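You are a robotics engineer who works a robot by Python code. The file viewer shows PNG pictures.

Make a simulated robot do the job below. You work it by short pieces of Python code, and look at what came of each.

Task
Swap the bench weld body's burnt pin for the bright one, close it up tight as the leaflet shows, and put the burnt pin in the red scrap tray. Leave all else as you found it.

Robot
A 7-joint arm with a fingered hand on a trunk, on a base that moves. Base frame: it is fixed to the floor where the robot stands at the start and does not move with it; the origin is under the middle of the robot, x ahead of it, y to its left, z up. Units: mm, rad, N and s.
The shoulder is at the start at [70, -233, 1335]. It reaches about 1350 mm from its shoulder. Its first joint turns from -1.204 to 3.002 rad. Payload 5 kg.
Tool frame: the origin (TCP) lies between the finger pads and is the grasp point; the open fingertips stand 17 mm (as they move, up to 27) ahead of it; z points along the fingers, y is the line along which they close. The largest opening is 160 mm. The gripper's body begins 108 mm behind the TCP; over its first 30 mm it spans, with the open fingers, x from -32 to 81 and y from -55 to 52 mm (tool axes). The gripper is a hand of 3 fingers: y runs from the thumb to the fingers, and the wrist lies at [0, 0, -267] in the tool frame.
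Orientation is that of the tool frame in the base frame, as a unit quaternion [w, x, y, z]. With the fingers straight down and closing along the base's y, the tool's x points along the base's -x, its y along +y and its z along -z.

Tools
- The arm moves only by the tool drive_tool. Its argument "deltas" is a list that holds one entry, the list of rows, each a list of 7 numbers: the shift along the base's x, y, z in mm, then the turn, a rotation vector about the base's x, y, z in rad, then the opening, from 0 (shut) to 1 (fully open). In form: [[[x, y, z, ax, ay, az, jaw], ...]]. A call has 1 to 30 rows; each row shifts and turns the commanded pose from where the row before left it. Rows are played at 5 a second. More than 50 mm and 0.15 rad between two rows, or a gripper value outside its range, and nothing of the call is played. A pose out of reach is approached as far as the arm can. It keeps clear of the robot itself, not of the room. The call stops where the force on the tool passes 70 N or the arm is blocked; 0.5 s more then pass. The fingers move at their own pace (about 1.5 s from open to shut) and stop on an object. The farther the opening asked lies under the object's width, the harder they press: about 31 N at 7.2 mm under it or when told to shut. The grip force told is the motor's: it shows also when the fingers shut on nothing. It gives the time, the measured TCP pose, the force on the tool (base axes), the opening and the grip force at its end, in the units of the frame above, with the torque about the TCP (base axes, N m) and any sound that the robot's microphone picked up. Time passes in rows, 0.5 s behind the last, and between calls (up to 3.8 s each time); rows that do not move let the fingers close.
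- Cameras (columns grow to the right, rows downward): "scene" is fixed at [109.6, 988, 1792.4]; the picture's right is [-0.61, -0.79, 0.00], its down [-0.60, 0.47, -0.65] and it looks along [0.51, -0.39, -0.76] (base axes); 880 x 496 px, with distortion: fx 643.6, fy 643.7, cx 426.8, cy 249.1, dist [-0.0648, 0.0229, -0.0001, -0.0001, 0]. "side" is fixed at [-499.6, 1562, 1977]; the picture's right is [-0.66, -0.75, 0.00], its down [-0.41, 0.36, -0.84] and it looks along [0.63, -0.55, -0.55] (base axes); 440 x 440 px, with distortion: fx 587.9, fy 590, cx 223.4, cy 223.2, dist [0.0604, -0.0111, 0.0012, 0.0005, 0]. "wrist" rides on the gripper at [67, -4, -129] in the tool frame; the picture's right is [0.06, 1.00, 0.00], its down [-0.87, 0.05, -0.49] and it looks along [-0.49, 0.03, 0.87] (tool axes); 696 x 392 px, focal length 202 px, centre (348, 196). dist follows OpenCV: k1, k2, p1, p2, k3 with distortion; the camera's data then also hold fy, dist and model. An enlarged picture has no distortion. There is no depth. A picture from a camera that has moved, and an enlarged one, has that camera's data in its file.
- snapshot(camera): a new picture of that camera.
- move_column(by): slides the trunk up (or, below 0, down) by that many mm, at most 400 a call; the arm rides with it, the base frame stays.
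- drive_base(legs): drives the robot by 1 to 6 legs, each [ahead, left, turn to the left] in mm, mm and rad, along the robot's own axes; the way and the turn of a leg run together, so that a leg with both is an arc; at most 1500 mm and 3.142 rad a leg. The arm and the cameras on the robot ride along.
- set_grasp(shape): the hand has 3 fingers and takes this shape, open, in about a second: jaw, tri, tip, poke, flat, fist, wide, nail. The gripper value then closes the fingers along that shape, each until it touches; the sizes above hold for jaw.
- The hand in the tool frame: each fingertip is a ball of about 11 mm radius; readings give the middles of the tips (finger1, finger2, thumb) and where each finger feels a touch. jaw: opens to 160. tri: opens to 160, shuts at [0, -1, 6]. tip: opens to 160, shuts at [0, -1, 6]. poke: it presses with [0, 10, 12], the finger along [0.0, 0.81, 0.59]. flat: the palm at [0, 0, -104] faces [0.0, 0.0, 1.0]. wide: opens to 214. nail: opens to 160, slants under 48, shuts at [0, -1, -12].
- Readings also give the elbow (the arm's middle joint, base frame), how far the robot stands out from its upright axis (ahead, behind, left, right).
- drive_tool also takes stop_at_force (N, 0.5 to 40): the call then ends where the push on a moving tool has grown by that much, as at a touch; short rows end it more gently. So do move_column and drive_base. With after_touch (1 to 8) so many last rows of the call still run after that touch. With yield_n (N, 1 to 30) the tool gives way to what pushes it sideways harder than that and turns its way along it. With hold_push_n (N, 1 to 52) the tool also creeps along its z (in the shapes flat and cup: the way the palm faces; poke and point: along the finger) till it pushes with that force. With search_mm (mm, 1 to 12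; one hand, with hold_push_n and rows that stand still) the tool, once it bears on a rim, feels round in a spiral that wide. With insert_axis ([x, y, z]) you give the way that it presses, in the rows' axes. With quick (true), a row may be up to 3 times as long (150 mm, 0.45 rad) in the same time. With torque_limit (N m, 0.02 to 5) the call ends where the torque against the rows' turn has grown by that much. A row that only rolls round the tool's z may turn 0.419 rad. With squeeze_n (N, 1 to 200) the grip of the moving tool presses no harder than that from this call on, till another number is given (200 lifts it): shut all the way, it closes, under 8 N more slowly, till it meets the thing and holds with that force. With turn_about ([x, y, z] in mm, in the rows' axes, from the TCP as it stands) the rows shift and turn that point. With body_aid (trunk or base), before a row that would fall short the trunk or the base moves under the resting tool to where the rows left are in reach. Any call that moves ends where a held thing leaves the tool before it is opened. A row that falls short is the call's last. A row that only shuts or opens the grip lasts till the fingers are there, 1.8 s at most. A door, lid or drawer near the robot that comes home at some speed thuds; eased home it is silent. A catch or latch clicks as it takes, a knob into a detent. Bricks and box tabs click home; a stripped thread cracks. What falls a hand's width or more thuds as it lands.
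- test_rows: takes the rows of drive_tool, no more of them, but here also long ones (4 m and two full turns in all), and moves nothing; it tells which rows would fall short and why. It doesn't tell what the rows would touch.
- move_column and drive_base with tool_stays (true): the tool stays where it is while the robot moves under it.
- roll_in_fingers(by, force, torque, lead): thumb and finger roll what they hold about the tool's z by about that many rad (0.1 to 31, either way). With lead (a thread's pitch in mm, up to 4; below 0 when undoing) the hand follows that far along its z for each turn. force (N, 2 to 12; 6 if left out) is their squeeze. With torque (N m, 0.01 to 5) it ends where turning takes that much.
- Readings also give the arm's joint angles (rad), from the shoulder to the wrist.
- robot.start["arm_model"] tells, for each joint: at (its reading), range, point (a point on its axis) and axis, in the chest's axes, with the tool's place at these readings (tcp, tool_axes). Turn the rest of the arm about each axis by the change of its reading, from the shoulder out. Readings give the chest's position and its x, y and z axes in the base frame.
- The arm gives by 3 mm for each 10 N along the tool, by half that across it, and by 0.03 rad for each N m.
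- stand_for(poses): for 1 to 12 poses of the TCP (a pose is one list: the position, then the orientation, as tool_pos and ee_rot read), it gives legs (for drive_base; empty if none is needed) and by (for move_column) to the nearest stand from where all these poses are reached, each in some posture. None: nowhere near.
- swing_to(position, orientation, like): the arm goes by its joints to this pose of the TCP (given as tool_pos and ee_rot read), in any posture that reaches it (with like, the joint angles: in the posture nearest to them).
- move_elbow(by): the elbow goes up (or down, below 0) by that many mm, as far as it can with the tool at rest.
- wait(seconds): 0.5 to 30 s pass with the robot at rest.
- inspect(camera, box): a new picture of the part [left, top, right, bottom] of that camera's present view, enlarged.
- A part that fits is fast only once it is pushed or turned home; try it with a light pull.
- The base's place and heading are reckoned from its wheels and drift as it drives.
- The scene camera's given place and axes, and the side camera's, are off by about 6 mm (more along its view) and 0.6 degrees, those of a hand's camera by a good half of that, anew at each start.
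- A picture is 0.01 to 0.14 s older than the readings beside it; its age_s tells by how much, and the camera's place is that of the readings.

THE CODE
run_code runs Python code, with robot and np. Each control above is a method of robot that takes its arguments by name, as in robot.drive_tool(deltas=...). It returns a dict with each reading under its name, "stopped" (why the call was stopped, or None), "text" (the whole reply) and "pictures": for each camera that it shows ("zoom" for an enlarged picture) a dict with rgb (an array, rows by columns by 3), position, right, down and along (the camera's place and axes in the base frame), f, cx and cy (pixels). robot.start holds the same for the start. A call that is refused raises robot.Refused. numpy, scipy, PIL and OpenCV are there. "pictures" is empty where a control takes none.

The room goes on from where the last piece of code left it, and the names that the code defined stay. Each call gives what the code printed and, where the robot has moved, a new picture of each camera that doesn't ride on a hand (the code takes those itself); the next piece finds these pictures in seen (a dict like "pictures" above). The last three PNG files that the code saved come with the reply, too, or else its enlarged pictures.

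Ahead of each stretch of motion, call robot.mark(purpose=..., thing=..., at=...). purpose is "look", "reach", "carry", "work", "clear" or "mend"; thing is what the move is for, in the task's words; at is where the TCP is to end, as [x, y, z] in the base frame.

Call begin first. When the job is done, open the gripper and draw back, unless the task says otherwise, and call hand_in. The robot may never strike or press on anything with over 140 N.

Request:
begin()

```text
The code runs in /workdir/runs/start0.
clock: 0.0
tool_pos: [285.7, 387.7, 1201.4]
ee_rot: [-0.001, 0.0, 1.0, 0.0]
wrist_force: [-1.2, 0.3, 0.4]
wrist_torque: [0.02, -0.02, 0.0]
opening: 159.6
grasp_force: 0.2
shape: jaw
fingertips: [[14.6, 90.3, 6.4], [-15.5, 90.3, 6.6], [-0.1, -92.0, 5.1]]
joint angles: [2.066, -0.401, -1.332, 1.864, -1.461, 0.44, 2.346]
elbow: [508.3, 19.9, 1582.1]
trunk travel left (down, up): [-725.0, 215.0]
robot x, y, heading: [0.9, 0.2, -0.0]
stands out: [613.0, 280.0, 490.0, 323.0]
chest position: [5.1, 0.3, 1334.5]
chest axes: [[1.0, 0.0, -0.0032], [0.0, 1.0, -0.0005], [0.0032, 0.0005, 1.0]]
at 0 s; pictures: scene, side
```

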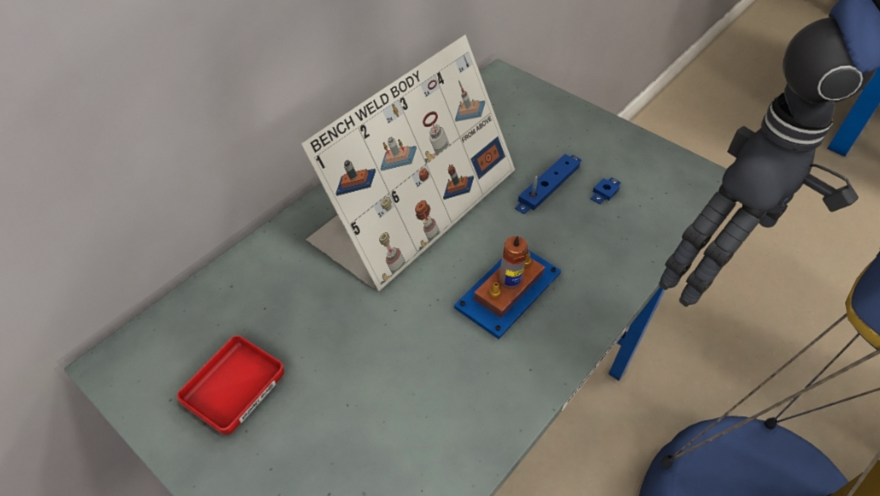

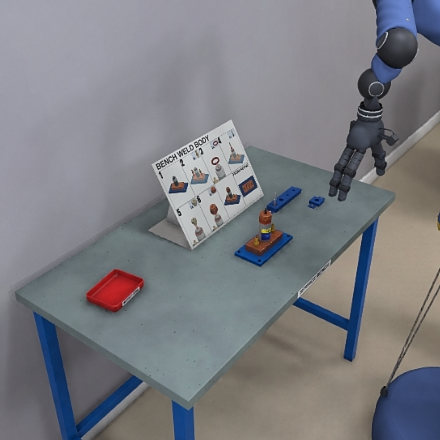

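```python
from PIL import Image
import json
def sv(r,name,key='zoom'):
    p=r['pictures'][key]; Image.fromarray(np.asarray(p['rgb']).astype('uint8')).save(name); return p
print({k:(v if k not in('pictures',) else list(v)) for k,v in robot.start.items()})
r=robot.inspect(camera='scene',box=[290,25,530,300]); p=sv(r,'a.png'); print(r['text']); print({k:v for k,v in p.items() if k!='rgb'}, p['rgb'].shape)
r=robot.inspect(camera='scene',box=[440,220,580,345]); sv(r,'b.png')
r=robot.inspect(camera='scene',box=[500,135,640,230]); sv(r,'c.png')
```

```text
{'stopped': None, 'text': 'clock: 0.0\ntool_pos: [285.7, 387.7, 1201.4]\nee_rot: [-0.001, 0.0, 1.0, 0.0]\nwrist_force: [-1.2, 0.3, 0.4]\nwrist_torque: [0.02, -0.02, 0.0]\nopening: 159.6\ngrasp_force: 0.2\nshape: jaw\nfingertips: [[14.6, 90.3, 6.4], [-15.5, 90.3, 6.6], [-0.1, -92.0, 5.1]]\njoint angles: [2.066, -0.401, -1.332, 1.864, -1.461, 0.44, 2.346]\nelbow: [508.3, 19.9, 1582.1]\ntrunk travel left (down, up): [-725.0, 215.0]\nrobot x, y, heading: [0.9, 0.2, -0.0]\nstands out: [613.0, 280.0, 490.0, 323.0]\nchest position: [5.1, 0.3, 1334.5]\nchest axes: [[1.0, 0.0, -0.0032], [0.0, 1.0, -0.0005], [0.0032, 0.0005, 1.0]]', 'clock': 0.0, 'tool_pos': [285.7, 387.7, 1201.4], 'ee_rot': [-0.001, 0.0, 1.0, 0.0], 'wrist_force': [-1.2, 0.3, 0.4], 'wrist_torque': [0.02, -0.02, 0.0], 'opening': 159.6, 'grasp_force': 0.2, 'shape': 'jaw', 'fingertips': [[14.6, 90.3, 6.4], [-15.5, 90.3, 6.6], [-0.1, -92.0, 5.1]], 'joint angles': [2.066, -0.401, -1.332, 1.864, -1.461, 0.44, 2.346], 'elbow': [508.3, 19.9, 1582.1], 'trunk travel left (down, up)': [-725.0, 215.0], 'robot x, y, heading': [0.9, 0.2, -0.0], 'stands out': [613.0, 280.0, 490.0, 323.0], 'chest position': [5.1, 0.3, 1334.5], 'chest axes': [[1.0, 0.0, -0.0032], [0.0, 1.0, -0.0005],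 [0.0032, 0.0005, 1.0]], 'pictures': ['scene', 'wrist', 'side'], 'arm_model': {'at': [2.06664, -0.40177, -1.33238, 1.86436, -1.46049, 0.43965, 2.34572], 'range': [[-1.15192, 2.96706], [-0.40143, 2.56563], [-2.56563, 2.56563], [0.03491, 2.51327], [-1.46608, 1.46608], [-2.00713, 2.00713], [-3.00197, 3.00197]], 'point': [[65.7, -146.0, 0.7], [65.7, -233.9, 0.6], [201.8, -168.1, 74.9], [502.7, 19.2, 249.1], [246.4, 358.3, 221.7], [275.5, 386.4, 136.7], [275.8, 386.4, 81.7]], 'axis': [[0.0, -1.0, -0.0005], [0.4786, 0.0005, -0.878], [0.8081, 0.3908, 0.4407], [-0.384, -0.2178, 0.8973], [0.6443, 0.6329, 0.4294], [-0.6996, 0.7145, -0.0033], [0.0053, 0.0005, -1.0]], 'slides': [False, False, False, False, False, False, False], 'tcp': [276.9, 386.5, -130.1], 'tool_axes': [[-1.0, 0.0001, -0.0053], [0.0001, 1.0, 0.0005], [0.0053, 0.0005, -1.0]]}}
1.79 times; it has an f, cx and cy of its own
{'position': array([ 109.6,  988. , 1792.4]), 'right': array([-0.6107, -0.7918,  0.    ]), 'down': array([-0.6047,  0.4664, -0.6457]), 'along': array([ 0.5113, -0.3943, -0.7636]), 'f': 1153.6, 'cx': 470.4, 'cy': 405.7, 'age_s': 0.048} (497, 880, 3)
at 0 s; pictures: a.png, b.png, c.png
```

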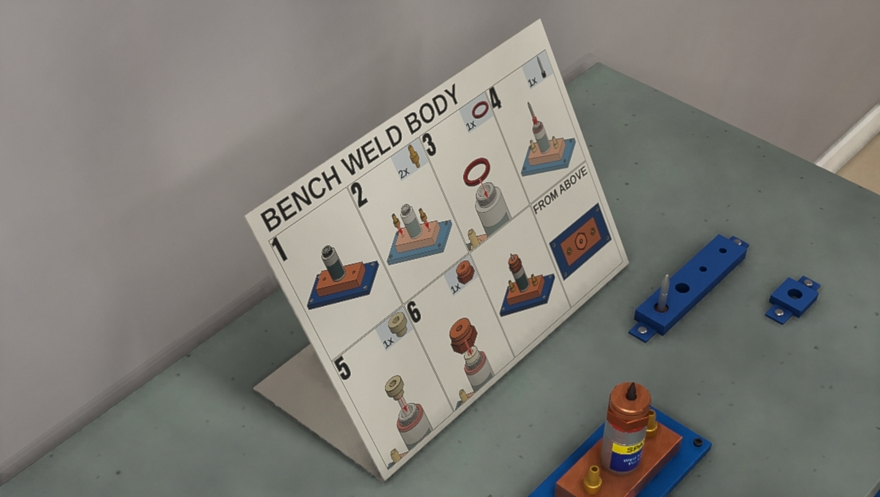

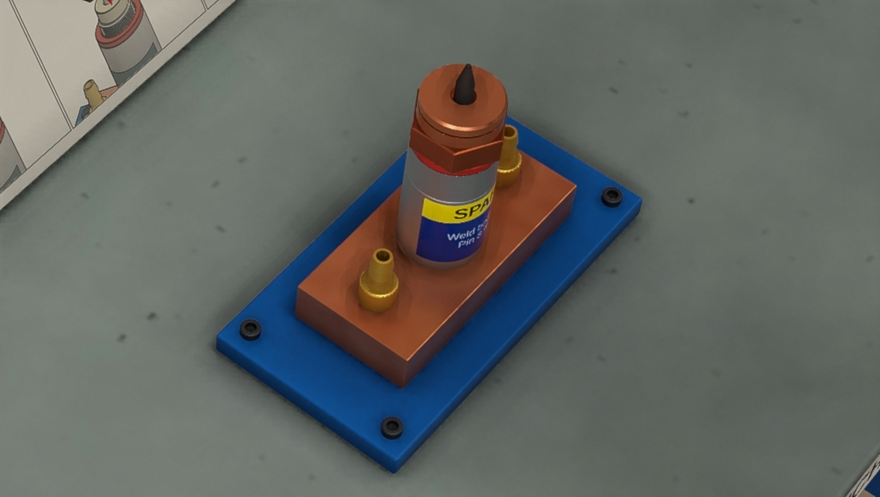

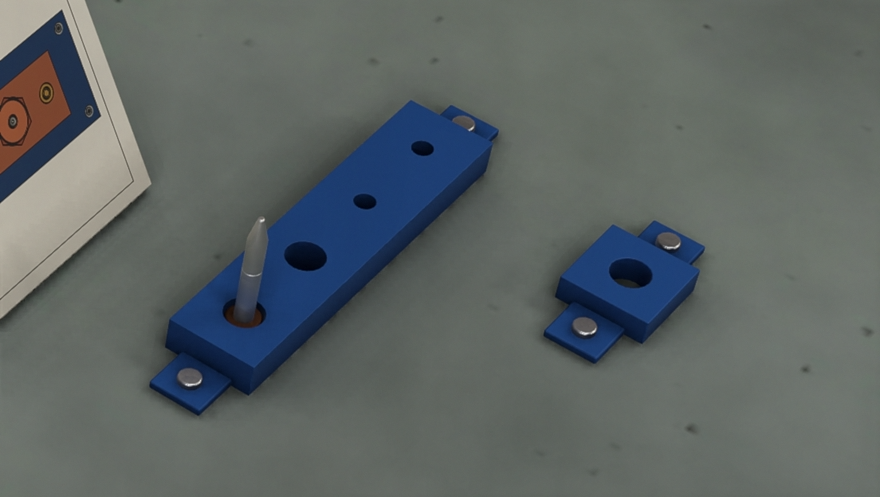

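```python
r=robot.inspect(camera='scene',box=[410,50,510,150]); sv(r,'a.png');print(r['text'])
r=robot.inspect(camera='scene',box=[345,185,445,285]); sv(r,'b.png')
r=robot.inspect(camera='scene',box=[415,120,515,220]); sv(r,'c.png')
```

```text
4.91 times; it has an f, cx and cy of its own
at 0 s; pictures: a.png, b.png, c.png
```

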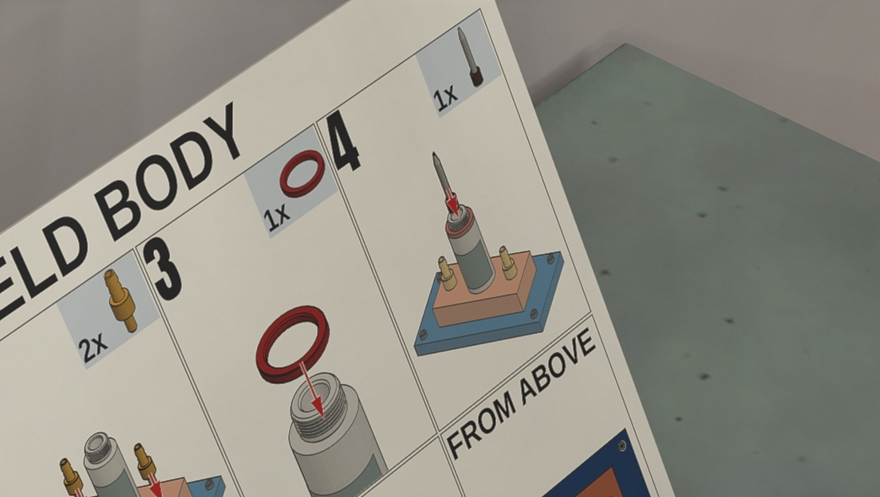

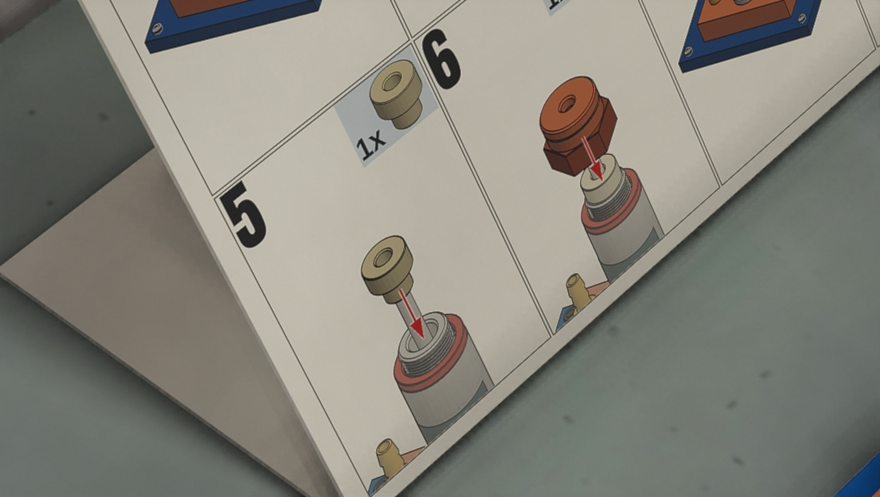

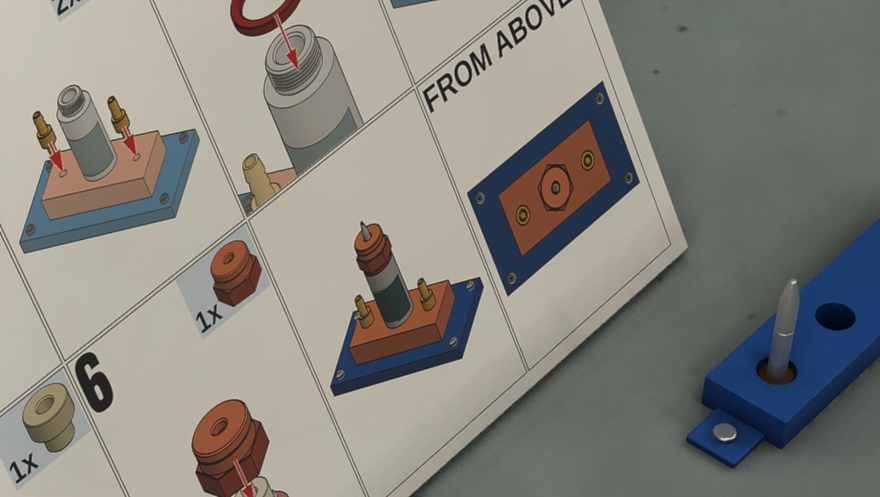

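```python
r=robot.inspect(camera='side',box=[230,195,304,269]); sv(r,'a.png');print(r['text'])
r=robot.inspect(camera='side',box=[260,165,334,239]); sv(r,'b.png')
r=robot.snapshot(camera='wrist'); p=sv(r,'c.png','wrist');print({k:v for k,v in p.items() if k!='rgb'})
```

```text
5.96 times; it has an f, cx and cy of its own
{'position': array([ 217.9,  382.5, 1330.8]), 'right': array([-6.200e-02,  9.981e-01, -1.000e-04]), 'down': array([0.8699, 0.0542, 0.4902]), 'along': array([ 0.4892,  0.0303, -0.8716]), 'f': 202.4, 'cx': 348.0, 'cy': 196.0, 'age_s': 0.027}
at 0 s; pictures: a.png, b.png, c.png
```

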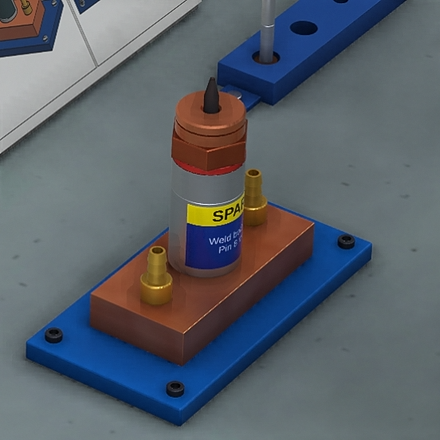

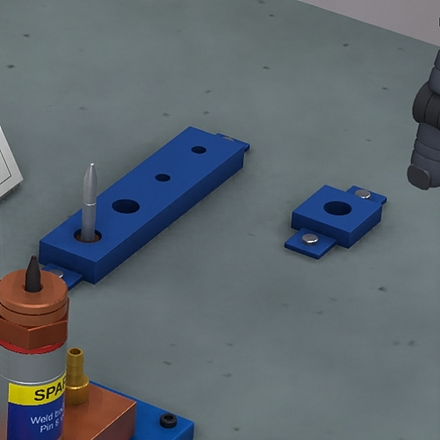

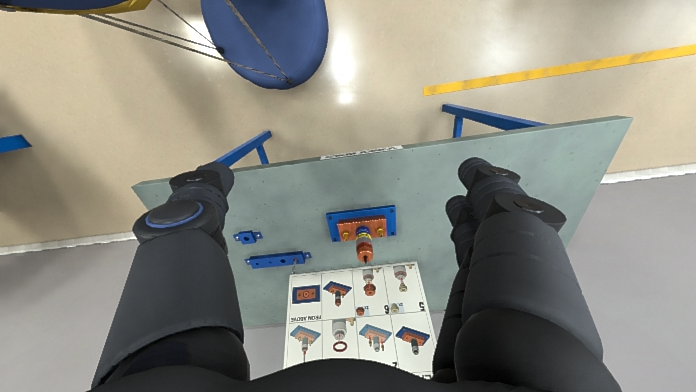

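```python
Z={}
def zoom(cam,box,name):
    r=robot.inspect(camera=cam,box=box); p=sv(r,name+'.png'); Z[name]=p; print(name,r['text'],p['rgb'].shape,{k:(np.round(v,4).tolist()) for k,v in p.items() if k!='rgb'}); return p
zoom('wrist',[305,200,421,266],'w_body0')
zoom('wrist',[215,215,331,281],'w_hold0')
zoom('wrist',[303,120,419,186],'w_lab0')
```

```text
w_body0 5.94 times; it has an f, cx and cy of its own (392, 696, 3) {'position': [217.9, 382.5, 1330.8], 'right': [-0.062, 0.9981, -0.0001], 'down': [0.8699, 0.0542, 0.4902], 'along': [0.4892, 0.0303, -0.8716], 'f': 1202.3, 'cx': 258.9, 'cy': -23.8, 'age_s': 0.027}
w_hold0 5.94 times; it has an f, cx and cy of its own (392, 696, 3) {'position': [217.9, 382.5, 1330.8], 'right': [-0.062, 0.9981, -0.0001], 'down': [0.8699, 0.0542, 0.4902], 'along': [0.4892, 0.0303, -0.8716], 'f': 1202.3, 'cx': 793.5, 'cy': -112.8, 'age_s': 0.027}
w_lab0 5.94 times; it has an f, cx and cy of its own (392, 696, 3) {'position': [217.9, 382.5, 1330.8], 'right': [-0.062, 0.9981, -0.0001], 'down': [0.8699, 0.0542, 0.4902], 'along': [0.4892, 0.0303, -0.8716], 'f': 1202.3, 'cx': 270.8, 'cy': 451.4, 'age_s': 0.027}
at 0 s; pictures: w_body0.png, w_hold0.png, w_lab0.png
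```

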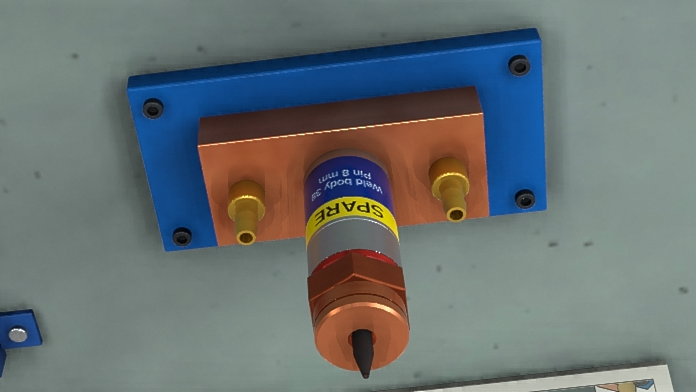

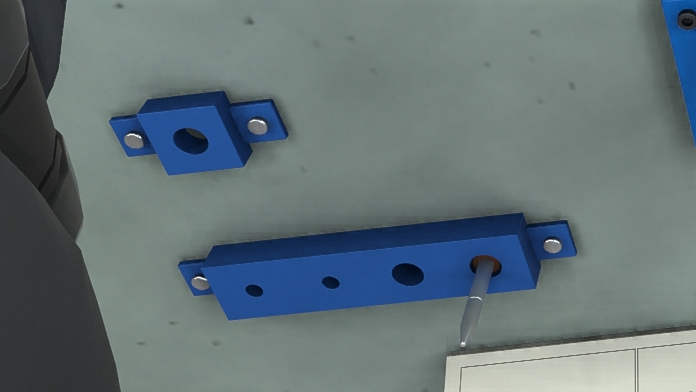

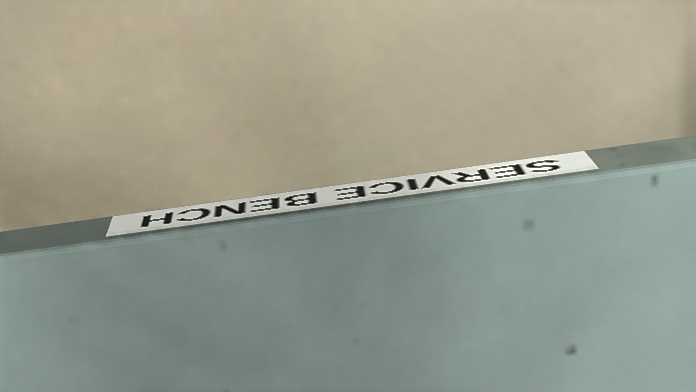

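```python
zoom('scene',[440,220,580,345],'s_body0')
zoom('scene',[500,135,640,230],'s_hold0')
zoom('side',[230,195,304,269],'d_body0')
zoom('side',[260,165,334,239],'d_hold0')
zoom('scene',[160,325,306,445],'s_tray0')
zoom('side',[78,255,152,329],'d_tray0')
zoom('scene',[443,215,589,297],'s_cap0')
```

```text
s_body0 3.96 times; it has an f, cx and cy of its own (497, 880, 3) {'position': [109.6, 988.0, 1792.4], 'right': [-0.6107, -0.7918, 0.0], 'down': [-0.6047, 0.4664, -0.6457], 'along': [0.5113, -0.3943, -0.7636], 'f': 2549.4, 'cx': 108.8, 'cy': 115.5, 'age_s': 0.048}
s_hold0 5.18 times; it has an f, cx and cy of its own (497, 880, 3) {'position': [109.6, 988.0, 1792.4], 'right': [-0.6107, -0.7918, 0.0], 'down': [-0.6047, 0.4664, -0.6457], 'along': [0.5113, -0.3943, -0.7636], 'f': 3333.4, 'cx': -306.8, 'cy': 596.1, 'age_s': 0.048}
d_body0 5.96 times; it has an f, cx and cy of its own (440, 440, 3) {'position': [-499.6, 1562.0, 1977.0], 'right': [-0.6588, -0.7523, 0.0], 'down': [-0.4135, 0.3622, -0.8354], 'along': [0.6284, -0.5504, -0.5497], 'f': 3502.4, 'cx': -39.5, 'cy': 167.5, 'age_s': 0.031}
d_hold0 5.97 times; it has an f, cx and cy of its own (440, 440, 3) {'position': [-499.6, 1562.0, 1977.0], 'right': [-0.6588, -0.7523, 0.0], 'down': [-0.4135, 0.3622, -0.8354], 'along': [0.6284, -0.5504, -0.5497], 'f': 3510.0, 'cx': -218.7, 'cy': 346.0, 'age_s': 0.031}
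s_tray0 4.04 times; it has an f, cx and cy of its own (497, 880, 3) {'position': [109.6, 988.0, 1792.4], 'right': [-0.6107, -0.7918, 0.0], 'down': [-0.6047, 0.4664, -0.6457], 'along': [0.5113, -0.3943, -0.7636], 'f': 2602.7, 'cx': 1233.1, 'cy': -307.8, 'age_s': 0.048}
d_tray0 5.97 times; it has an f, cx and cy of its own (440, 440, 3) {'position': [-499.6, 1562.0, 1977.0], 'right': [-0.6588, -0.7523, 0.0], 'down': [-0.4135, 0.3622, -0.8354], 'along': [0.6284, -0.5504, -0.5497], 'f': 3510.0, 'cx': 865.0, 'cy': -187.8, 'age_s': 0.031}
s_cap0 6.00 times; it has an f, cx and cy of its own (497, 880, 3) {'position': [109.6, 988.0, 1792.4], 'right': [-0.6107, -0.7918, 0.0], 'down': [-0.6047, 0.4664, -0.6457], 'along': [0.5113, -0.3943, -0.7636], 'f': 3860.6, 'cx': -97.1, 'cy': 207.0, 'age_s': 0.048}
at 0 s; pictures: s_tray0.png, d_tray0.png, s_cap0.png
```

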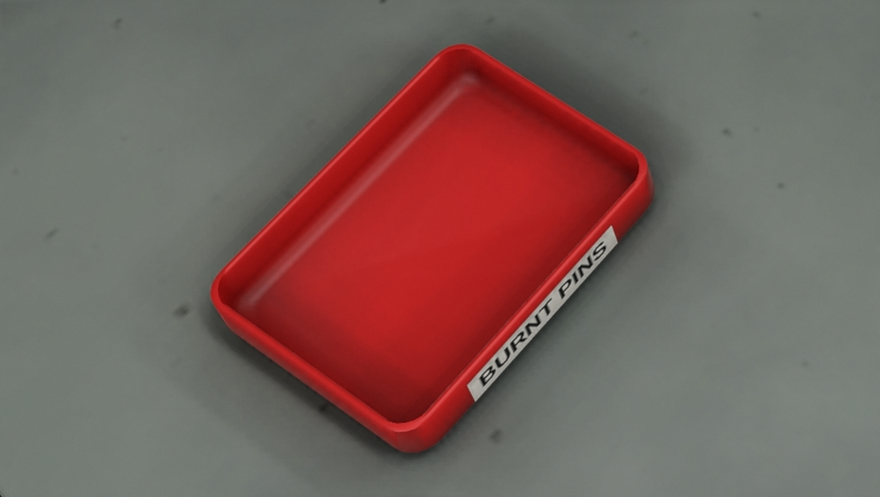

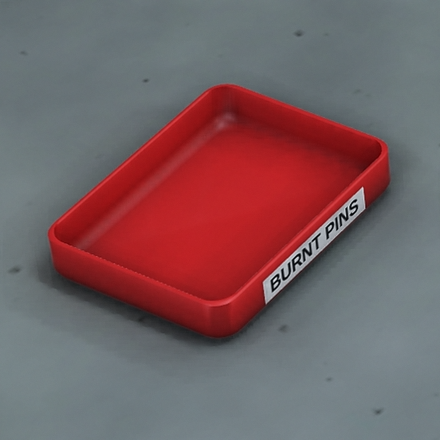

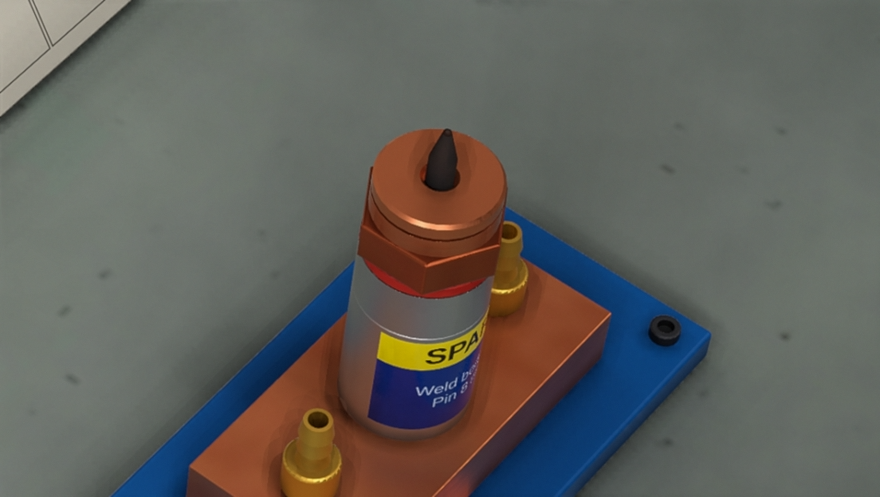

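```python
from scipy.optimize import least_squares
from scipy.spatial.transform import Rotation as Rot
import cv2
obs=[]
def add(img,d):
    for k,v in d.items(): obs.append((img,k,np.array(v,float)))
add('s_body0',dict(A=(250,328),B=(392,426),C=(611,196),tip=(468,65),n1=(383,256),n2=(510,131),cA=(298,287),cB=(407,360),cC=(576,185),pA=(216,338),pB=(395,463),pC=(642,200)))
add('d_body0',dict(A=(54,334),B=(175,387),C=(346,240),tip=(212,78),n1=(157,250),n2=(254,173),cA=(91,292),cB=(183,334),cC=(314,222),pA=(26,346),pB=(181,411),pC=(372,245)))
add('w_body0',dict(A=(525,199),B=(519,65),C=(152,108),tip=(366,377),n1=(456,214),n2=(246,238),cA=(490,217),cB=(484,113),cC=(198,146),pA=(548,209),pB=(541,40),pC=(127,89)))
add('s_hold0',dict(btip=(262,218),h1=(244,313),h2=(305,256),h3=(365,201),h4=(422,148),h5=(631,272),r1=(189,377),r2=(463,123),r3=(584,326),r4=(668,241)))
add('d_hold0',dict(btip=(92,164),h1=(87,236),h2=(125,206),h3=(162,177),h4=(199,149),h5=(338,208),r3=(310,238),r4=(362,194)))
add('w_hold0',dict(btip=(462,346),h1=(486,266),h2=(407,274),h3=(331,282),h4=(254,290),h5=(190,141),r1=(553,245),r2=(200,283),r3=(257,126),r4=(134,141)))
def camR(p):
    R=np.array([p['right'],p['down'],p['along']],float); U,_,V=np.linalg.svd(R); return U@V
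E={'s':np.zeros(6),'d':np.zeros(6),'w':np.zeros(6)}
def cam(name,E_=None):
    p=Z[name]; e=(E_ or E)[name[0]]; R=camR(p)
    return np.array(p['position'])+R.T@e[:3], Rot.from_rotvec(e[3:]).as_matrix()@R, p
def proj(name,X,E_=None):
    c,R,p=cam(name,E_); v=(np.asarray(X,float)-c)@R.T
    return np.stack([p['cx']+p['f']*v[...,0]/v[...,2],p['cy']+p['f']*v[...,1]/v[...,2]],-1)
def ray(name,uv,E_=None):
    c,R,p=cam(name,E_); d=R.T@np.array([(uv[0]-p['cx'])/p['f'],(uv[1]-p['cy'])/p['f'],1]); return c,d/np.linalg.norm(d)
def tri(lst):
    A=np.zeros((3,3));b=np.zeros(3)
    for n,uv in lst:
        c,d=ray(n,uv); M=np.eye(3)-np.outer(d,d); A+=M;b+=M@c
    return np.linalg.solve(A,b)
def onz(name,uv,z):
    c,d=ray(name,uv); return c+d*(z-c[2])/d[2]
def BA(extra=None,verbose=True):
    global E,P
    names=sorted({o[1] for o in obs})
    X0=np.array([tri([(o[0],o[2]) for o in obs if o[1]==n]) for n in names])
    def un(x): return {'s':x[:6],'d':x[6:12],'w':x[12:18]}, dict(zip(names,x[18:].reshape(-1,3)))
    sg=np.array([4,4,7,.007,.007,.007]*2+[2.2,2.2,3.5,.004,.004,.004])
    def f(x):
        E_,Pp=un(x); r=[x[:18]/sg]
        for im,k,uv in obs: r.append((proj(im,Pp[k],E_)-uv)/1.0)
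        if extra: r.append(extra(Pp))
        return np.concatenate(r)
    s=least_squares(f,np.concatenate([E['s'],E['d'],E['w'],X0.ravel()]),x_scale='jac')
    E,P=un(s.x)
    if verbose:
        print('rms',np.sqrt(np.mean(s.fun[18:]**2)),{k:np.round(v,4) for k,v in E.items()})
        C=np.linalg.inv(s.jac.T@s.jac); sd=np.sqrt(np.diag(C))[18:].reshape(-1,3)
        for n,q in zip(names,sd): print(n,np.round(P[n],1),np.round(q,1))
    return s
def lev(Pp):
    g=[['A','B','C'],['n1','n2'],['cA','cB','cC'],['pA','pB','pC'],['h1','h2','h3','h4'],['r1','r2','r3','r4']]
    return np.array([(Pp[k][2]-Pp[q[0]][2])/0.3 for q in g for k in q[1:]])
s=BA(lev)
```

```text
rms 0.47193872628230094 {'s': array([ 8.4360e-01, -2.7111e+00,  1.0042e+00, -1.1000e-03, -3.6000e-03,
        6.8000e-03]), 'd': array([ 2.3089e+00,  1.0048e+00, -3.0315e+00,  3.4000e-03, -3.0000e-03,
       -3.1000e-03]), 'w': array([ 8.4870e-01,  2.0210e-01,  1.3455e+00, -2.0000e-04,  1.2000e-03,
       -2.3000e-03])}
A [587.9 533.6 877.9] [3.4 2.7 4. ]
B [511.7 518.  877.9] [3.2 2.6 4. ]
C [545.1 353.8 877.8] [3.3 2.9 4. ]
btip [707.1 251.3 929.8] [4.1 3.3 4.2]
cA [582.4 512.5 897.9] [3.4 2.7 3.9]
cB [524.3 500.9 897.8] [3.2 2.6 3.9]
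cC [549.9 375.9 897.8] [3.3 2.8 3.9]
h1 [706.9 251.8 879.8] [4.2 3.4 4.5]
h2 [715.6 210.3 879.8] [4.3 3.6 4.5]
h3 [723.8 169.3 879.9] [4.4 3.8 4.5]
h4 [732.2 128.  879.8] [4.4 4.  4.5]
h5 [633.8 110.9 875.8] [4.2 4.1 4.6]
n1 [557.  489.  927.8] [3.2 2.6 3.9]
n2 [575.1 398.7 927.9] [3.4 2.7 3.9]
pA [595.2 547.1 874. ] [3.5 2.7 4. ]
pB [499.2 526.8 874. ] [3.1 2.6 4. ]
pC [536.9 341.7 874. ] [3.3 2.9 4. ]
r1 [700.6 285.  869.9] [4.2 3.4 4.5]
r2 [739.6  94.3 869.9] [4.6 4.2 4.5]
r3 [627.8 142.3 869.8] [4.  3.8 4.5]
r4 [640.6  79.7 869.9] [4.2 4.2 4.5]
tip [ 566.5  444.2 1011.3] [3.2 2.6 3.6]
at 0 s; pictures: none, as the robot has not moved
```

```python
ax=np.array([566.15,443.95])
def oncyl(name,uv,r,c2=None):
    c2=ax if c2 is None else c2
    c,d=ray(name,uv); o=c[:2]-c2; a=d[:2]@d[:2]; b=2*o@d[:2]; cc=o@o-r*r
    t=(-b-np.sqrt(max(b*b-4*a*cc,0)))/(2*a); return c+t*d
print('cap top centre',tri([('s_cap0',(440,177)),('w_body0',(362,338)),('d_body0',(211,108))]))
for nm,l in dict(hexbot=[('s_cap0',(422,292)),('d_body0',(207,171))],hextop=[('s_cap0',(426,262)),('d_body0',(207,150))]).items():
    X=tri(l); print(nm,X,np.hypot(*(X[:2]-ax)),np.degrees(np.arctan2(*(X[:2]-ax)[::-1])))
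def big(name,box,k,fn=None,out='a.png'):
    im=np.asarray(Z[name]['rgb']).astype('uint8')[box[1]:box[3],box[0]:box[2]]
    im=cv2.resize(im,None,fx=k,fy=k,interpolation=cv2.INTER_CUBIC).copy()
    if fn:
        for pts,col in fn:
            q=(proj(name,pts)-np.array(box[:2])+0.0)*k
            for a in q: cv2.circle(im,(int(round(a[0])),int(round(a[1]))),1,col,-1)
    if out: Image.fromarray(im).save(out)
    return im
def circ(c2,z,r,n=48):
    t=np.linspace(0,2*np.pi,n,endpoint=False); return np.stack([c2[0]+r*np.cos(t),c2[1]+r*np.sin(t),np.full(n,z)],1)
big('s_cap0',[330,110,560,340],4,None,'a.png');big('w_body0',[280,220,440,390],5,None,'b.png');big('d_body0',[150,65,280,215],6,None,'c.png');
```

```text
cap top centre [566.09258675 444.14674691 992.57848597]
hexbot [552.68384236 459.21612081 966.67894493] 20.356616762638183 131.41533136818316
hextop [552.80154326 459.70064399 979.94053395] 20.6461638857397 130.28082288668645
at 0 s; pictures: a.png, b.png, c.png
```

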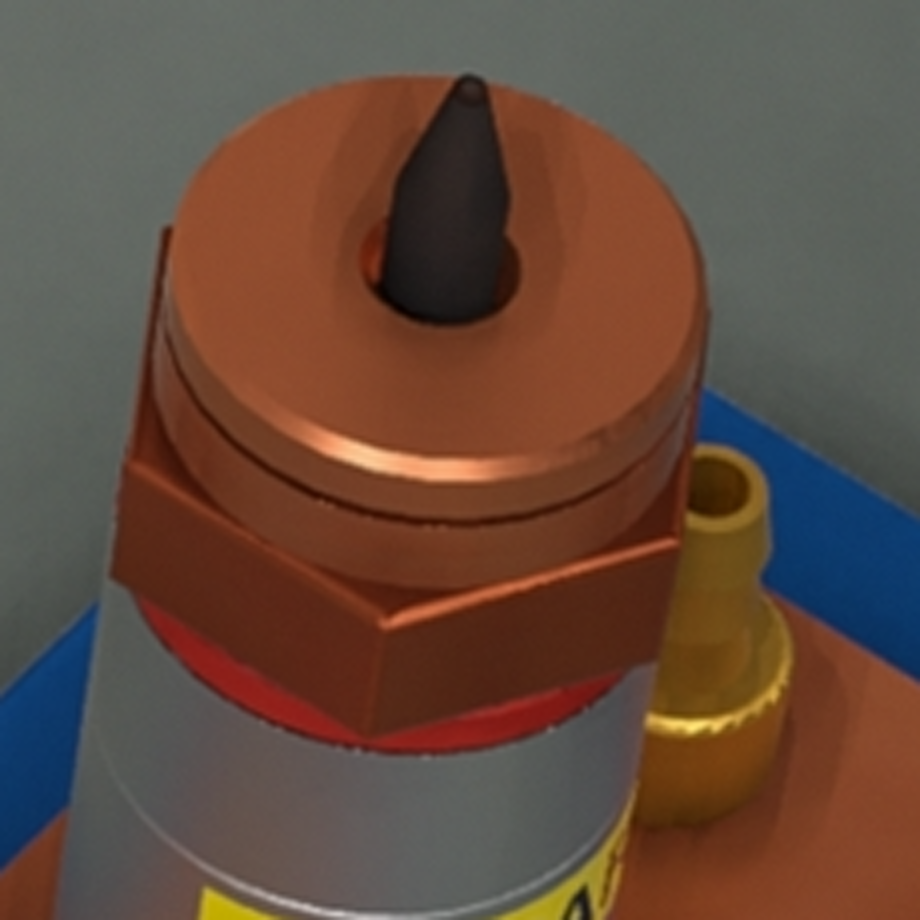

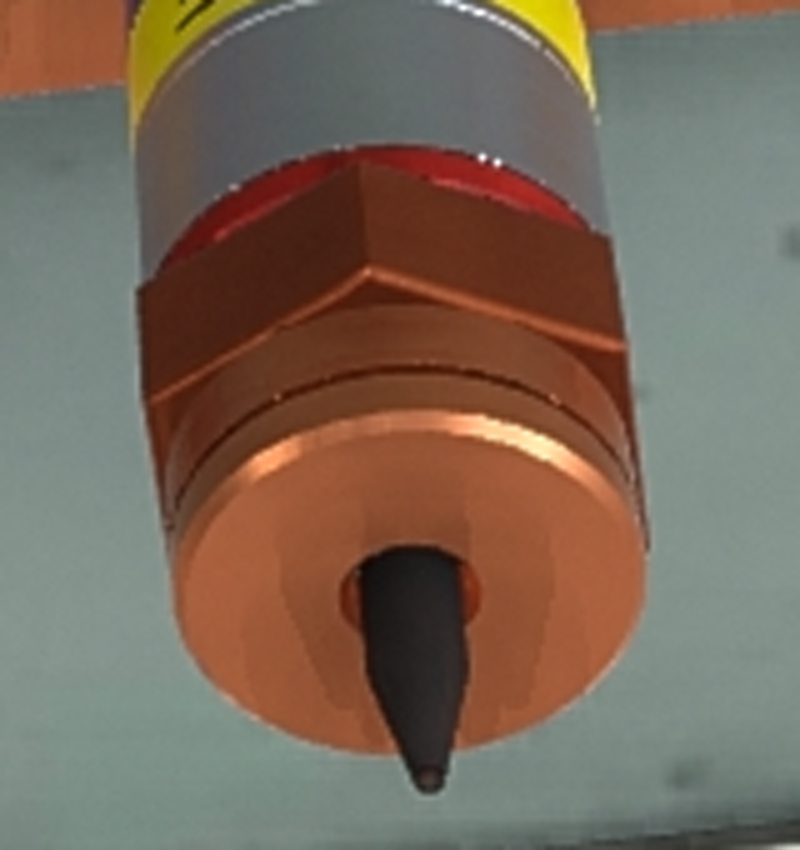

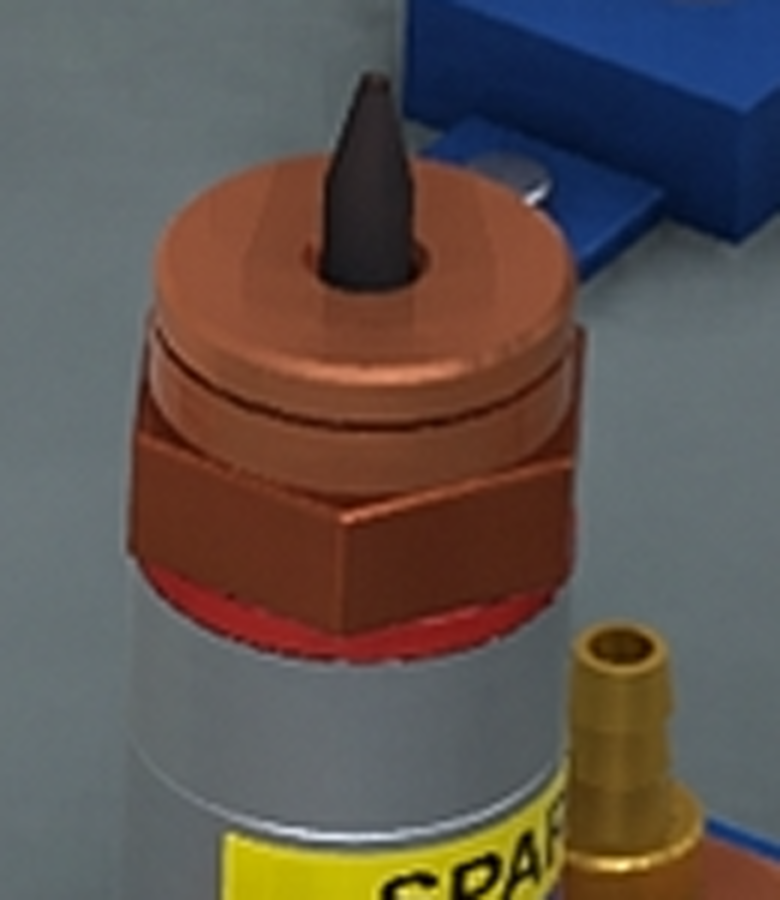

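```python
for nm,l in dict(tfar=[('s_tray0',(460,46)),('d_tray0',(222,86))],lab1=[('s_tray0',(467,384)),('d_tray0',(263,281))],lab2=[('s_tray0',(611,226)),('d_tray0',(363,187))],lab1b=[('s_tray0',(475,402)),('d_tray0',(265,305))]).items(): print(nm,tri(l))
for uv in [(460,44),(650,163),(405,432),(211,292)]: print('rim',onz('s_tray0',uv,891))
# full scene picture (undistort)
K=np.array([[643.6,0,426.8],[0,643.7,249.1],[0,0,1]]);D=np.array([-0.0648,0.0229,-0.0001,-0.0001,0])
Z['s_full']=dict(Z['s_cap0'],f=643.6,cx=426.8,cy=249.1)
def und(uv): return cv2.undistortPoints(np.array([[uv]],float),K,D,P=K)[0,0]
for n,uv in dict(farL=(65,368),farR=(497,60),near1=(495,490),near2=(650,298),leafL=(379,291),leafR=(515,170),leafback=(306,239),right=(720,168)).items(): print(n,onz('s_full',und(uv),866).round())
Kd=np.array([[587.9,0,223.4],[0,590,223.2],[0,0,1]]);Dd=np.array([0.0604,-0.0111,0.0012,0.0005,0])
Z['d_full']=dict(Z['d_body0'],f=587.9,cx=223.4,cy=223.2)
def undd(uv): return cv2.undistortPoints(np.array([[uv]],float),Kd,Dd,P=np.array([[587.9,0,223.4],[0,587.9,223.2],[0,0,1]]))[0,0]
print('leaf topL',tri([('s_full',und((302,143))),('d_full',undd((152,163)))]),'topR',tri([('s_full',und((466,35))),('d_full',undd((232,120)))]))
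for n,uv in dict(nearL=(189,401),nearR=(396,193)).items(): print(n,onz('d_full',undd(uv),866).round())
def quat(yaw):
    R=Rot.from_euler('z',yaw)*Rot.from_quat([0,1,0,0]); q=R.as_quat(); return [q[3],q[0],q[1],q[2]]
print(robot.stand_for(poses=[[566,444,980]+quat(0),[707,252,910]+quat(0),[634,111,890]+quat(0),[680,900,900]+quat(0)])['text'])
```

```text
tfar [758.35367392 880.38019328 886.19140425]
lab1 [623.75298207 945.29701494 882.84968964]
lab2 [649.78137601 870.56180741 882.71901044]
lab1b [623.78053771 945.66262004 868.05496224]
rim [755.16895649 880.15327029 891.        ]
rim [660.01003053 845.88205983 891.        ]
rim [615.67138826 972.12895727 891.        ]
rim [ 711.57840948 1005.53486662  891.        ]
farL [ 888. 1137.  866.]
farR [1123.  -23.  866.]
near1 [309. 701. 866.]
near2 [398. 253. 866.]
leafL [705. 630. 866.]
leafR [792. 220. 866.]
leafback [891. 671. 866.]
right [ 531. -142.  866.]
leaf topL [ 839.54074077  667.15344869 1137.37318699] topR [ 939.45909225  248.96462692 1124.28349019]
nearL [ 245. 1010.  866.]
nearR [ 483. -157.  866.]
legs: [[150.0, 450.0, 0.0]]
by: 0.0
at 0 s; pictures: scene, side
```

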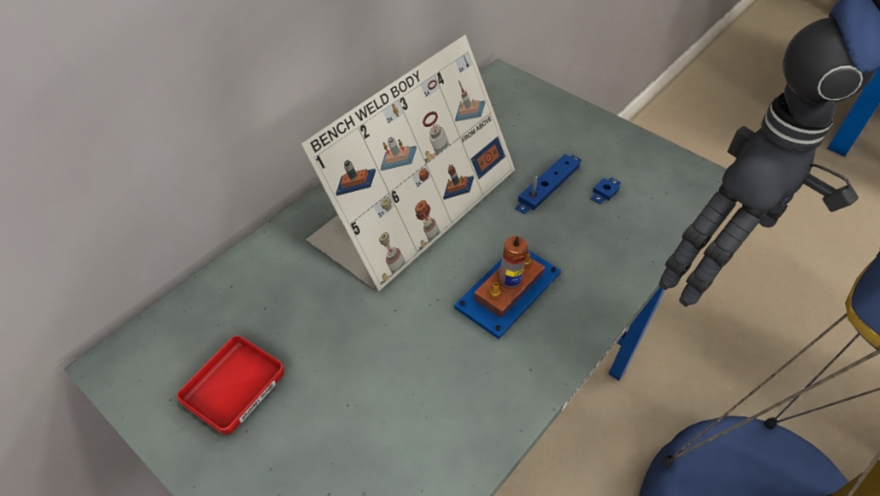

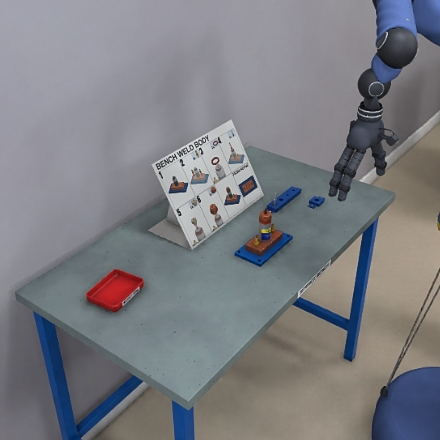

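```python
AM=robot.start['arm_model']
q0=np.array(AM['at']);PT=np.array(AM['point']);AXS=np.array(AM['axis']);AXS/=np.linalg.norm(AXS,axis=1)[:,None];RG=np.array(AM['range'])
T0=np.eye(4);T0[:3,:3]=np.array(AM['tool_axes']).T;T0[:3,3]=AM['tcp']
def fk(q):
    T=np.eye(4);el=None
    for i in range(7):
        if i==3: el=T[:3,:3]@PT[3]+T[:3,3]
        R=Rot.from_rotvec(AXS[i]*(q[i]-q0[i])).as_matrix();M=np.eye(4);M[:3,:3]=R;M[:3,3]=PT[i]-R@PT[i];T=T@M
    return T@T0,el
def Rtool(yaw): return (Rot.from_euler('z',yaw)*Rot.from_quat([0,1,0,0])).as_matrix()
def ik(pos,yaw,base,qi,cz=1334.5,w=0.02):
    Rb=Rot.from_euler('z',base[2]).as_matrix(); p=Rb.T@(np.array(pos,float)-np.array([base[0],base[1],cz]))-np.array([5,0,0]);R=Rb.T@Rtool(yaw)
    mid=RG.mean(1);h=(RG[:,1]-RG[:,0])/2
    def f(q):
        T,_=fk(q); return np.concatenate([(T[:3,3]-p)/100,Rot.from_matrix(T[:3,:3]@R.T).as_rotvec()*3,w*((q-mid)/h)[:6]**3])
    s=least_squares(f,np.clip(qi,RG[:,0]+.01,RG[:,1]-.01),bounds=(RG[:,0],RG[:,1]))
    T,el=fk(s.x); return s.x,np.linalg.norm(T[:3,3]-p),Rb@el+np.array([base[0],base[1],cz])
for base in [(0,500,0.0),(-30,520,0.2),(-60,600,0.2),(-30,450,0.5)]:
    print(base)
    for pos in [(566,444,980),(707,252,910),(634,111,890),(680,900,930)]:
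        q,e,el=ik(pos,0.2,base,q0); print('  ',pos,np.round(q,2),round(e,1),el.round())
```

```text
(0, 500, 0.0)
   (566, 444, 980) [ 1.98  0.43 -2.08  2.23 -1.09  0.11  1.53] 0.0 [ 552.   61. 1530.]
   (707, 252, 910) [ 1.84  0.73 -2.12  1.93 -1.16  0.07  0.96] 0.0 [ 496.  -83. 1436.]
   (634, 111, 890) [ 1.81  1.03 -2.1   2.04 -1.23 -0.03  0.76] 0.0 [ 376. -200. 1393.]
   (680, 900, 930) [ 1.78 -0.38 -1.99  1.21 -1.17  0.36  1.42] 0.0 [ 567.  504. 1428.]
(-30, 520, 0.2)
   (566, 444, 980) [ 2.    0.71 -2.13  2.29 -1.16  0.08  1.5 ] 0.0 [ 553.   49. 1505.]
   (707, 252, 910) [ 1.86  1.02 -2.12  1.95 -1.24  0.03  0.9 ] 0.0 [ 480.  -86. 1409.]
   (634, 111, 890) [ 1.75  1.34 -1.99  2.04 -1.34 -0.07  0.68] 0.0 [ 346. -192. 1350.]
   (680, 900, 930) [ 1.8  -0.11 -2.05  1.36 -1.12  0.33  1.49] 0.0 [ 594.  505. 1448.]
(-60, 600, 0.2)
   (566, 444, 980) [ 2.02  0.88 -2.16  2.25 -1.22  0.08  1.31] 0.0 [ 478.   50. 1484.]
   (707, 252, 910) [ 1.85  1.11 -2.11  1.85 -1.27  0.05  0.71] 0.0 [ 416.  -40. 1396.]
   (634, 111, 890) [ 1.7   1.4  -1.91  1.89 -1.36 -0.04  0.48] 0.0 [ 287. -127. 1339.]
   (680, 900, 930) [ 1.82  0.02 -2.07  1.47 -1.1   0.3   1.45] 0.0 [ 585.  512. 1458.]
(-30, 450, 0.5)
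   (566, 444, 980) [ 2.04  0.95 -2.17  2.39 -1.24  0.04  1.66] 0.0 [ 632.   44. 1477.]
   (707, 252, 910) [ 1.8   1.37 -2.    2.09 -1.38 -0.06  1.01] 0.0 [ 529. -130. 1354.]
   (634, 111, 890) [-0.12  1.95 -0.47  2.21 -0.88 -0.01  0.86] 0.0 [ 441. -161. 1521.]
   (680, 900, 930) [ 1.81  0.14 -2.1   1.43 -1.11  0.31  1.6 ] 0.0 [ 643.  499. 1453.]
at 0 s; pictures: none, as the robot has not moved
```

```python
robot.mark(purpose='reach',thing='copper cap of the weld body',at=[566,444,980])
r=robot.drive_base(legs=[[22,521,0.2]]); print(r['text'])
last=r
r2=robot.snapshot(camera='wrist'); p=sv(r2,'c.png','wrist');print({k:v for k,v in p.items() if k!='rgb'})
```

```text
clock: 3.6
tool_pos: [178.9, 957.5, 1202.5]
ee_rot: [-0.001, -0.096, 0.995, -0.001]
wrist_force: [0.2, 0.8, -0.7]
wrist_torque: [0.02, -0.02, 0.01]
opening: 159.7
grasp_force: 0.0
shape: jaw
fingertips: [[14.2, 89.8, 6.2], [-15.2, 89.8, 5.8], [-0.1, -92.0, 5.1]]
joint angles: [2.066, -0.401, -1.332, 1.862, -1.461, 0.442, 2.346]
elbow: [469.7, 639.2, 1583.8]
trunk travel left (down, up): [-725.0, 215.0]
robot x, y, heading: [-24.2, 522.1, 0.192]
stands out: [613.0, 280.0, 491.0, 323.0]
chest position: [-21.8, 525.2, 1335.1]
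chest axes: [[0.9814, 0.1919, -0.0033], [-0.1919, 0.9814, -0.0008], [0.0031, 0.0015, 1.0]]
{'position': array([ 114. ,  942.6, 1330.8]), 'right': array([-0.2515,  0.9678, -0.0016]), 'down': array([0.8435, 0.22  , 0.49  ]), 'along': array([ 0.4746,  0.1219, -0.8718]), 'f': 202.4, 'cx': 348.0, 'cy': 196.0, 'age_s': 0.035}
at 4 s; pictures: scene, side, c.png
```

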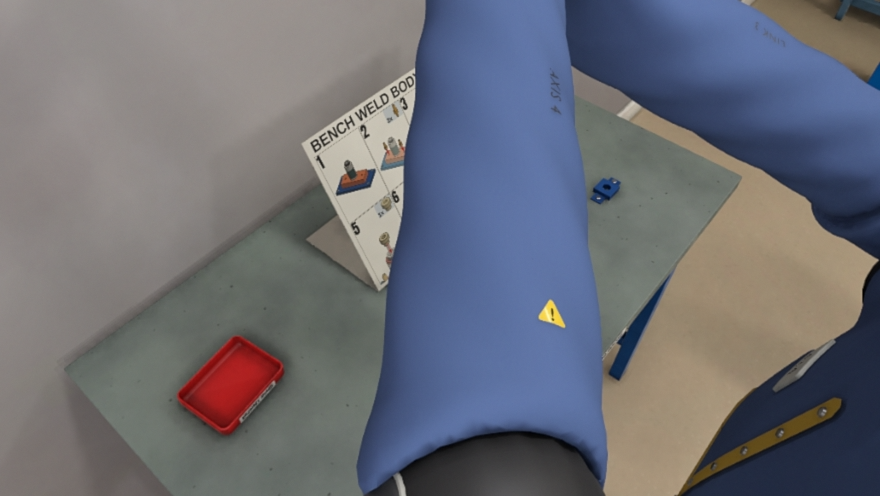

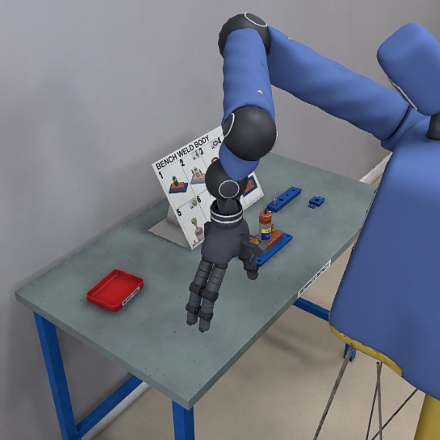

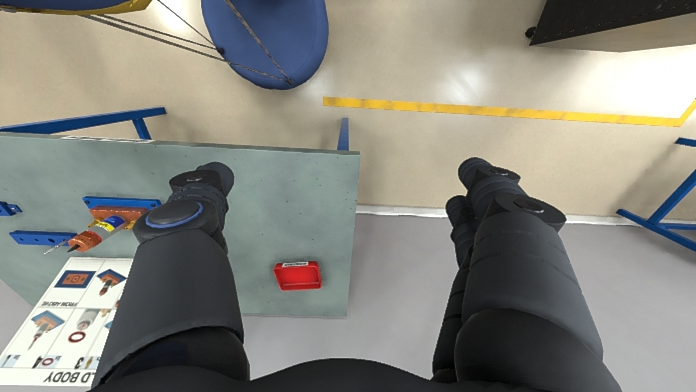

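```python
zoom('wrist',[50,190,166,256],'w_body1')
zoom('wrist',[240,243,356,309],'w_tray1')
zoom('wrist',[0,195,116,261],'w_hold1')
r=robot.set_grasp(shape='tri'); print(r['text']); last=r
def Rq(q): return Rot.from_quat([q[1],q[2],q[3],q[0]])
CMD={'p':np.array(r['tool_pos'],float),'R':Rq(r['ee_rot']),'j':1.0}
def rows_path(wps,step=45,astep=0.14,ease=True,start=None):
    # wps: list of (pos, Rot, jaw); piecewise straight
    p,R,j=(start or (CMD['p'],CMD['R'],CMD['j'])); rows=[]
    for (p1,R1,j1,*opt) in wps:
        st=opt[0] if opt else step
        p1=np.array(p1,float); rv=(R1*R.inv()).as_rotvec()
        n=max(1,int(np.ceil(max(np.linalg.norm(p1-p)/st,np.linalg.norm(rv)/astep)-1e-9)))
        for i in range(n): rows.append(list((p1-p)/n)+list(rv/n)+[j+(j1-j)*(i+1)/n])
        p,R,j=p1,R1,j1
    return [[float(x) for x in r] for r in rows]
def RY(yaw): return Rot.from_matrix(Rtool(yaw))
Y0=np.radians(-49)
rows=rows_path([((566,444,1075),RY(Y0),0.42)])
print(len(rows)); t=robot.test_rows(deltas=[rows]); print(t['text'])
```

```text
w_body1 5.94 times; it has an f, cx and cy of its own (392, 696, 3) {'position': [114.0, 942.6, 1330.8], 'right': [-0.2515, 0.9678, -0.0016], 'down': [0.8435, 0.22, 0.49], 'along': [0.4746, 0.1219, -0.8718], 'f': 1202.3, 'cx': 1773.5, 'cy': 35.6, 'age_s': 0.035}
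w_tray1 5.94 times; it has an f, cx and cy of its own (392, 696, 3) {'position': [114.0, 942.6, 1330.8], 'right': [-0.2515, 0.9678, -0.0016], 'down': [0.8435, 0.22, 0.49], 'along': [0.4746, 0.1219, -0.8718], 'f': 1202.3, 'cx': 645.0, 'cy': -279.2, 'age_s': 0.035}
w_hold1 5.94 times; it has an f, cx and cy of its own (392, 696, 3) {'position': [114.0, 942.6, 1330.8], 'right': [-0.2515, 0.9678, -0.0016], 'down': [0.8435, 0.22, 0.49], 'along': [0.4746, 0.1219, -0.8718], 'f': 1202.3, 'cx': 2066.9, 'cy': 5.9, 'age_s': 0.035}
clock: 4.5
tool_pos: [178.0, 957.5, 1202.4]
ee_rot: [-0.001, -0.096, 0.995, -0.001]
wrist_force: [0.0, 0.1, 1.2]
wrist_torque: [0.0, 0.02, 0.03]
opening: 159.7
grasp_force: 0.0
shape: tri
fingertips: [[14.2, 89.8, 6.2], [-15.2, 89.8, 5.8], [-0.1, -92.0, 5.1]]
joint angles: [2.066, -0.401, -1.332, 1.864, -1.461, 0.442, 2.346]
elbow: [468.4, 638.9, 1581.8]
trunk travel left (down, up): [-725.0, 215.0]
robot x, y, heading: [-24.1, 521.8, 0.192]
stands out: [613.0, 280.0, 490.0, 323.0]
chest position: [-22.0, 523.4, 1334.2]
chest axes: [[0.9814, 0.1917, -0.0032], [-0.1917, 0.9814, -0.0005], [0.0031, 0.0011, 1.0]]
15
every row is in reach
fingertips at the last pose, as now bent (base frame): [[624.0, 514.0, 1069.0], [644.0, 492.0, 1069.0], [497.0, 384.0, 1070.0]]
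at 5 s; pictures: scene, side, w_body1.png, w_tray1.png, w_hold1.png
```

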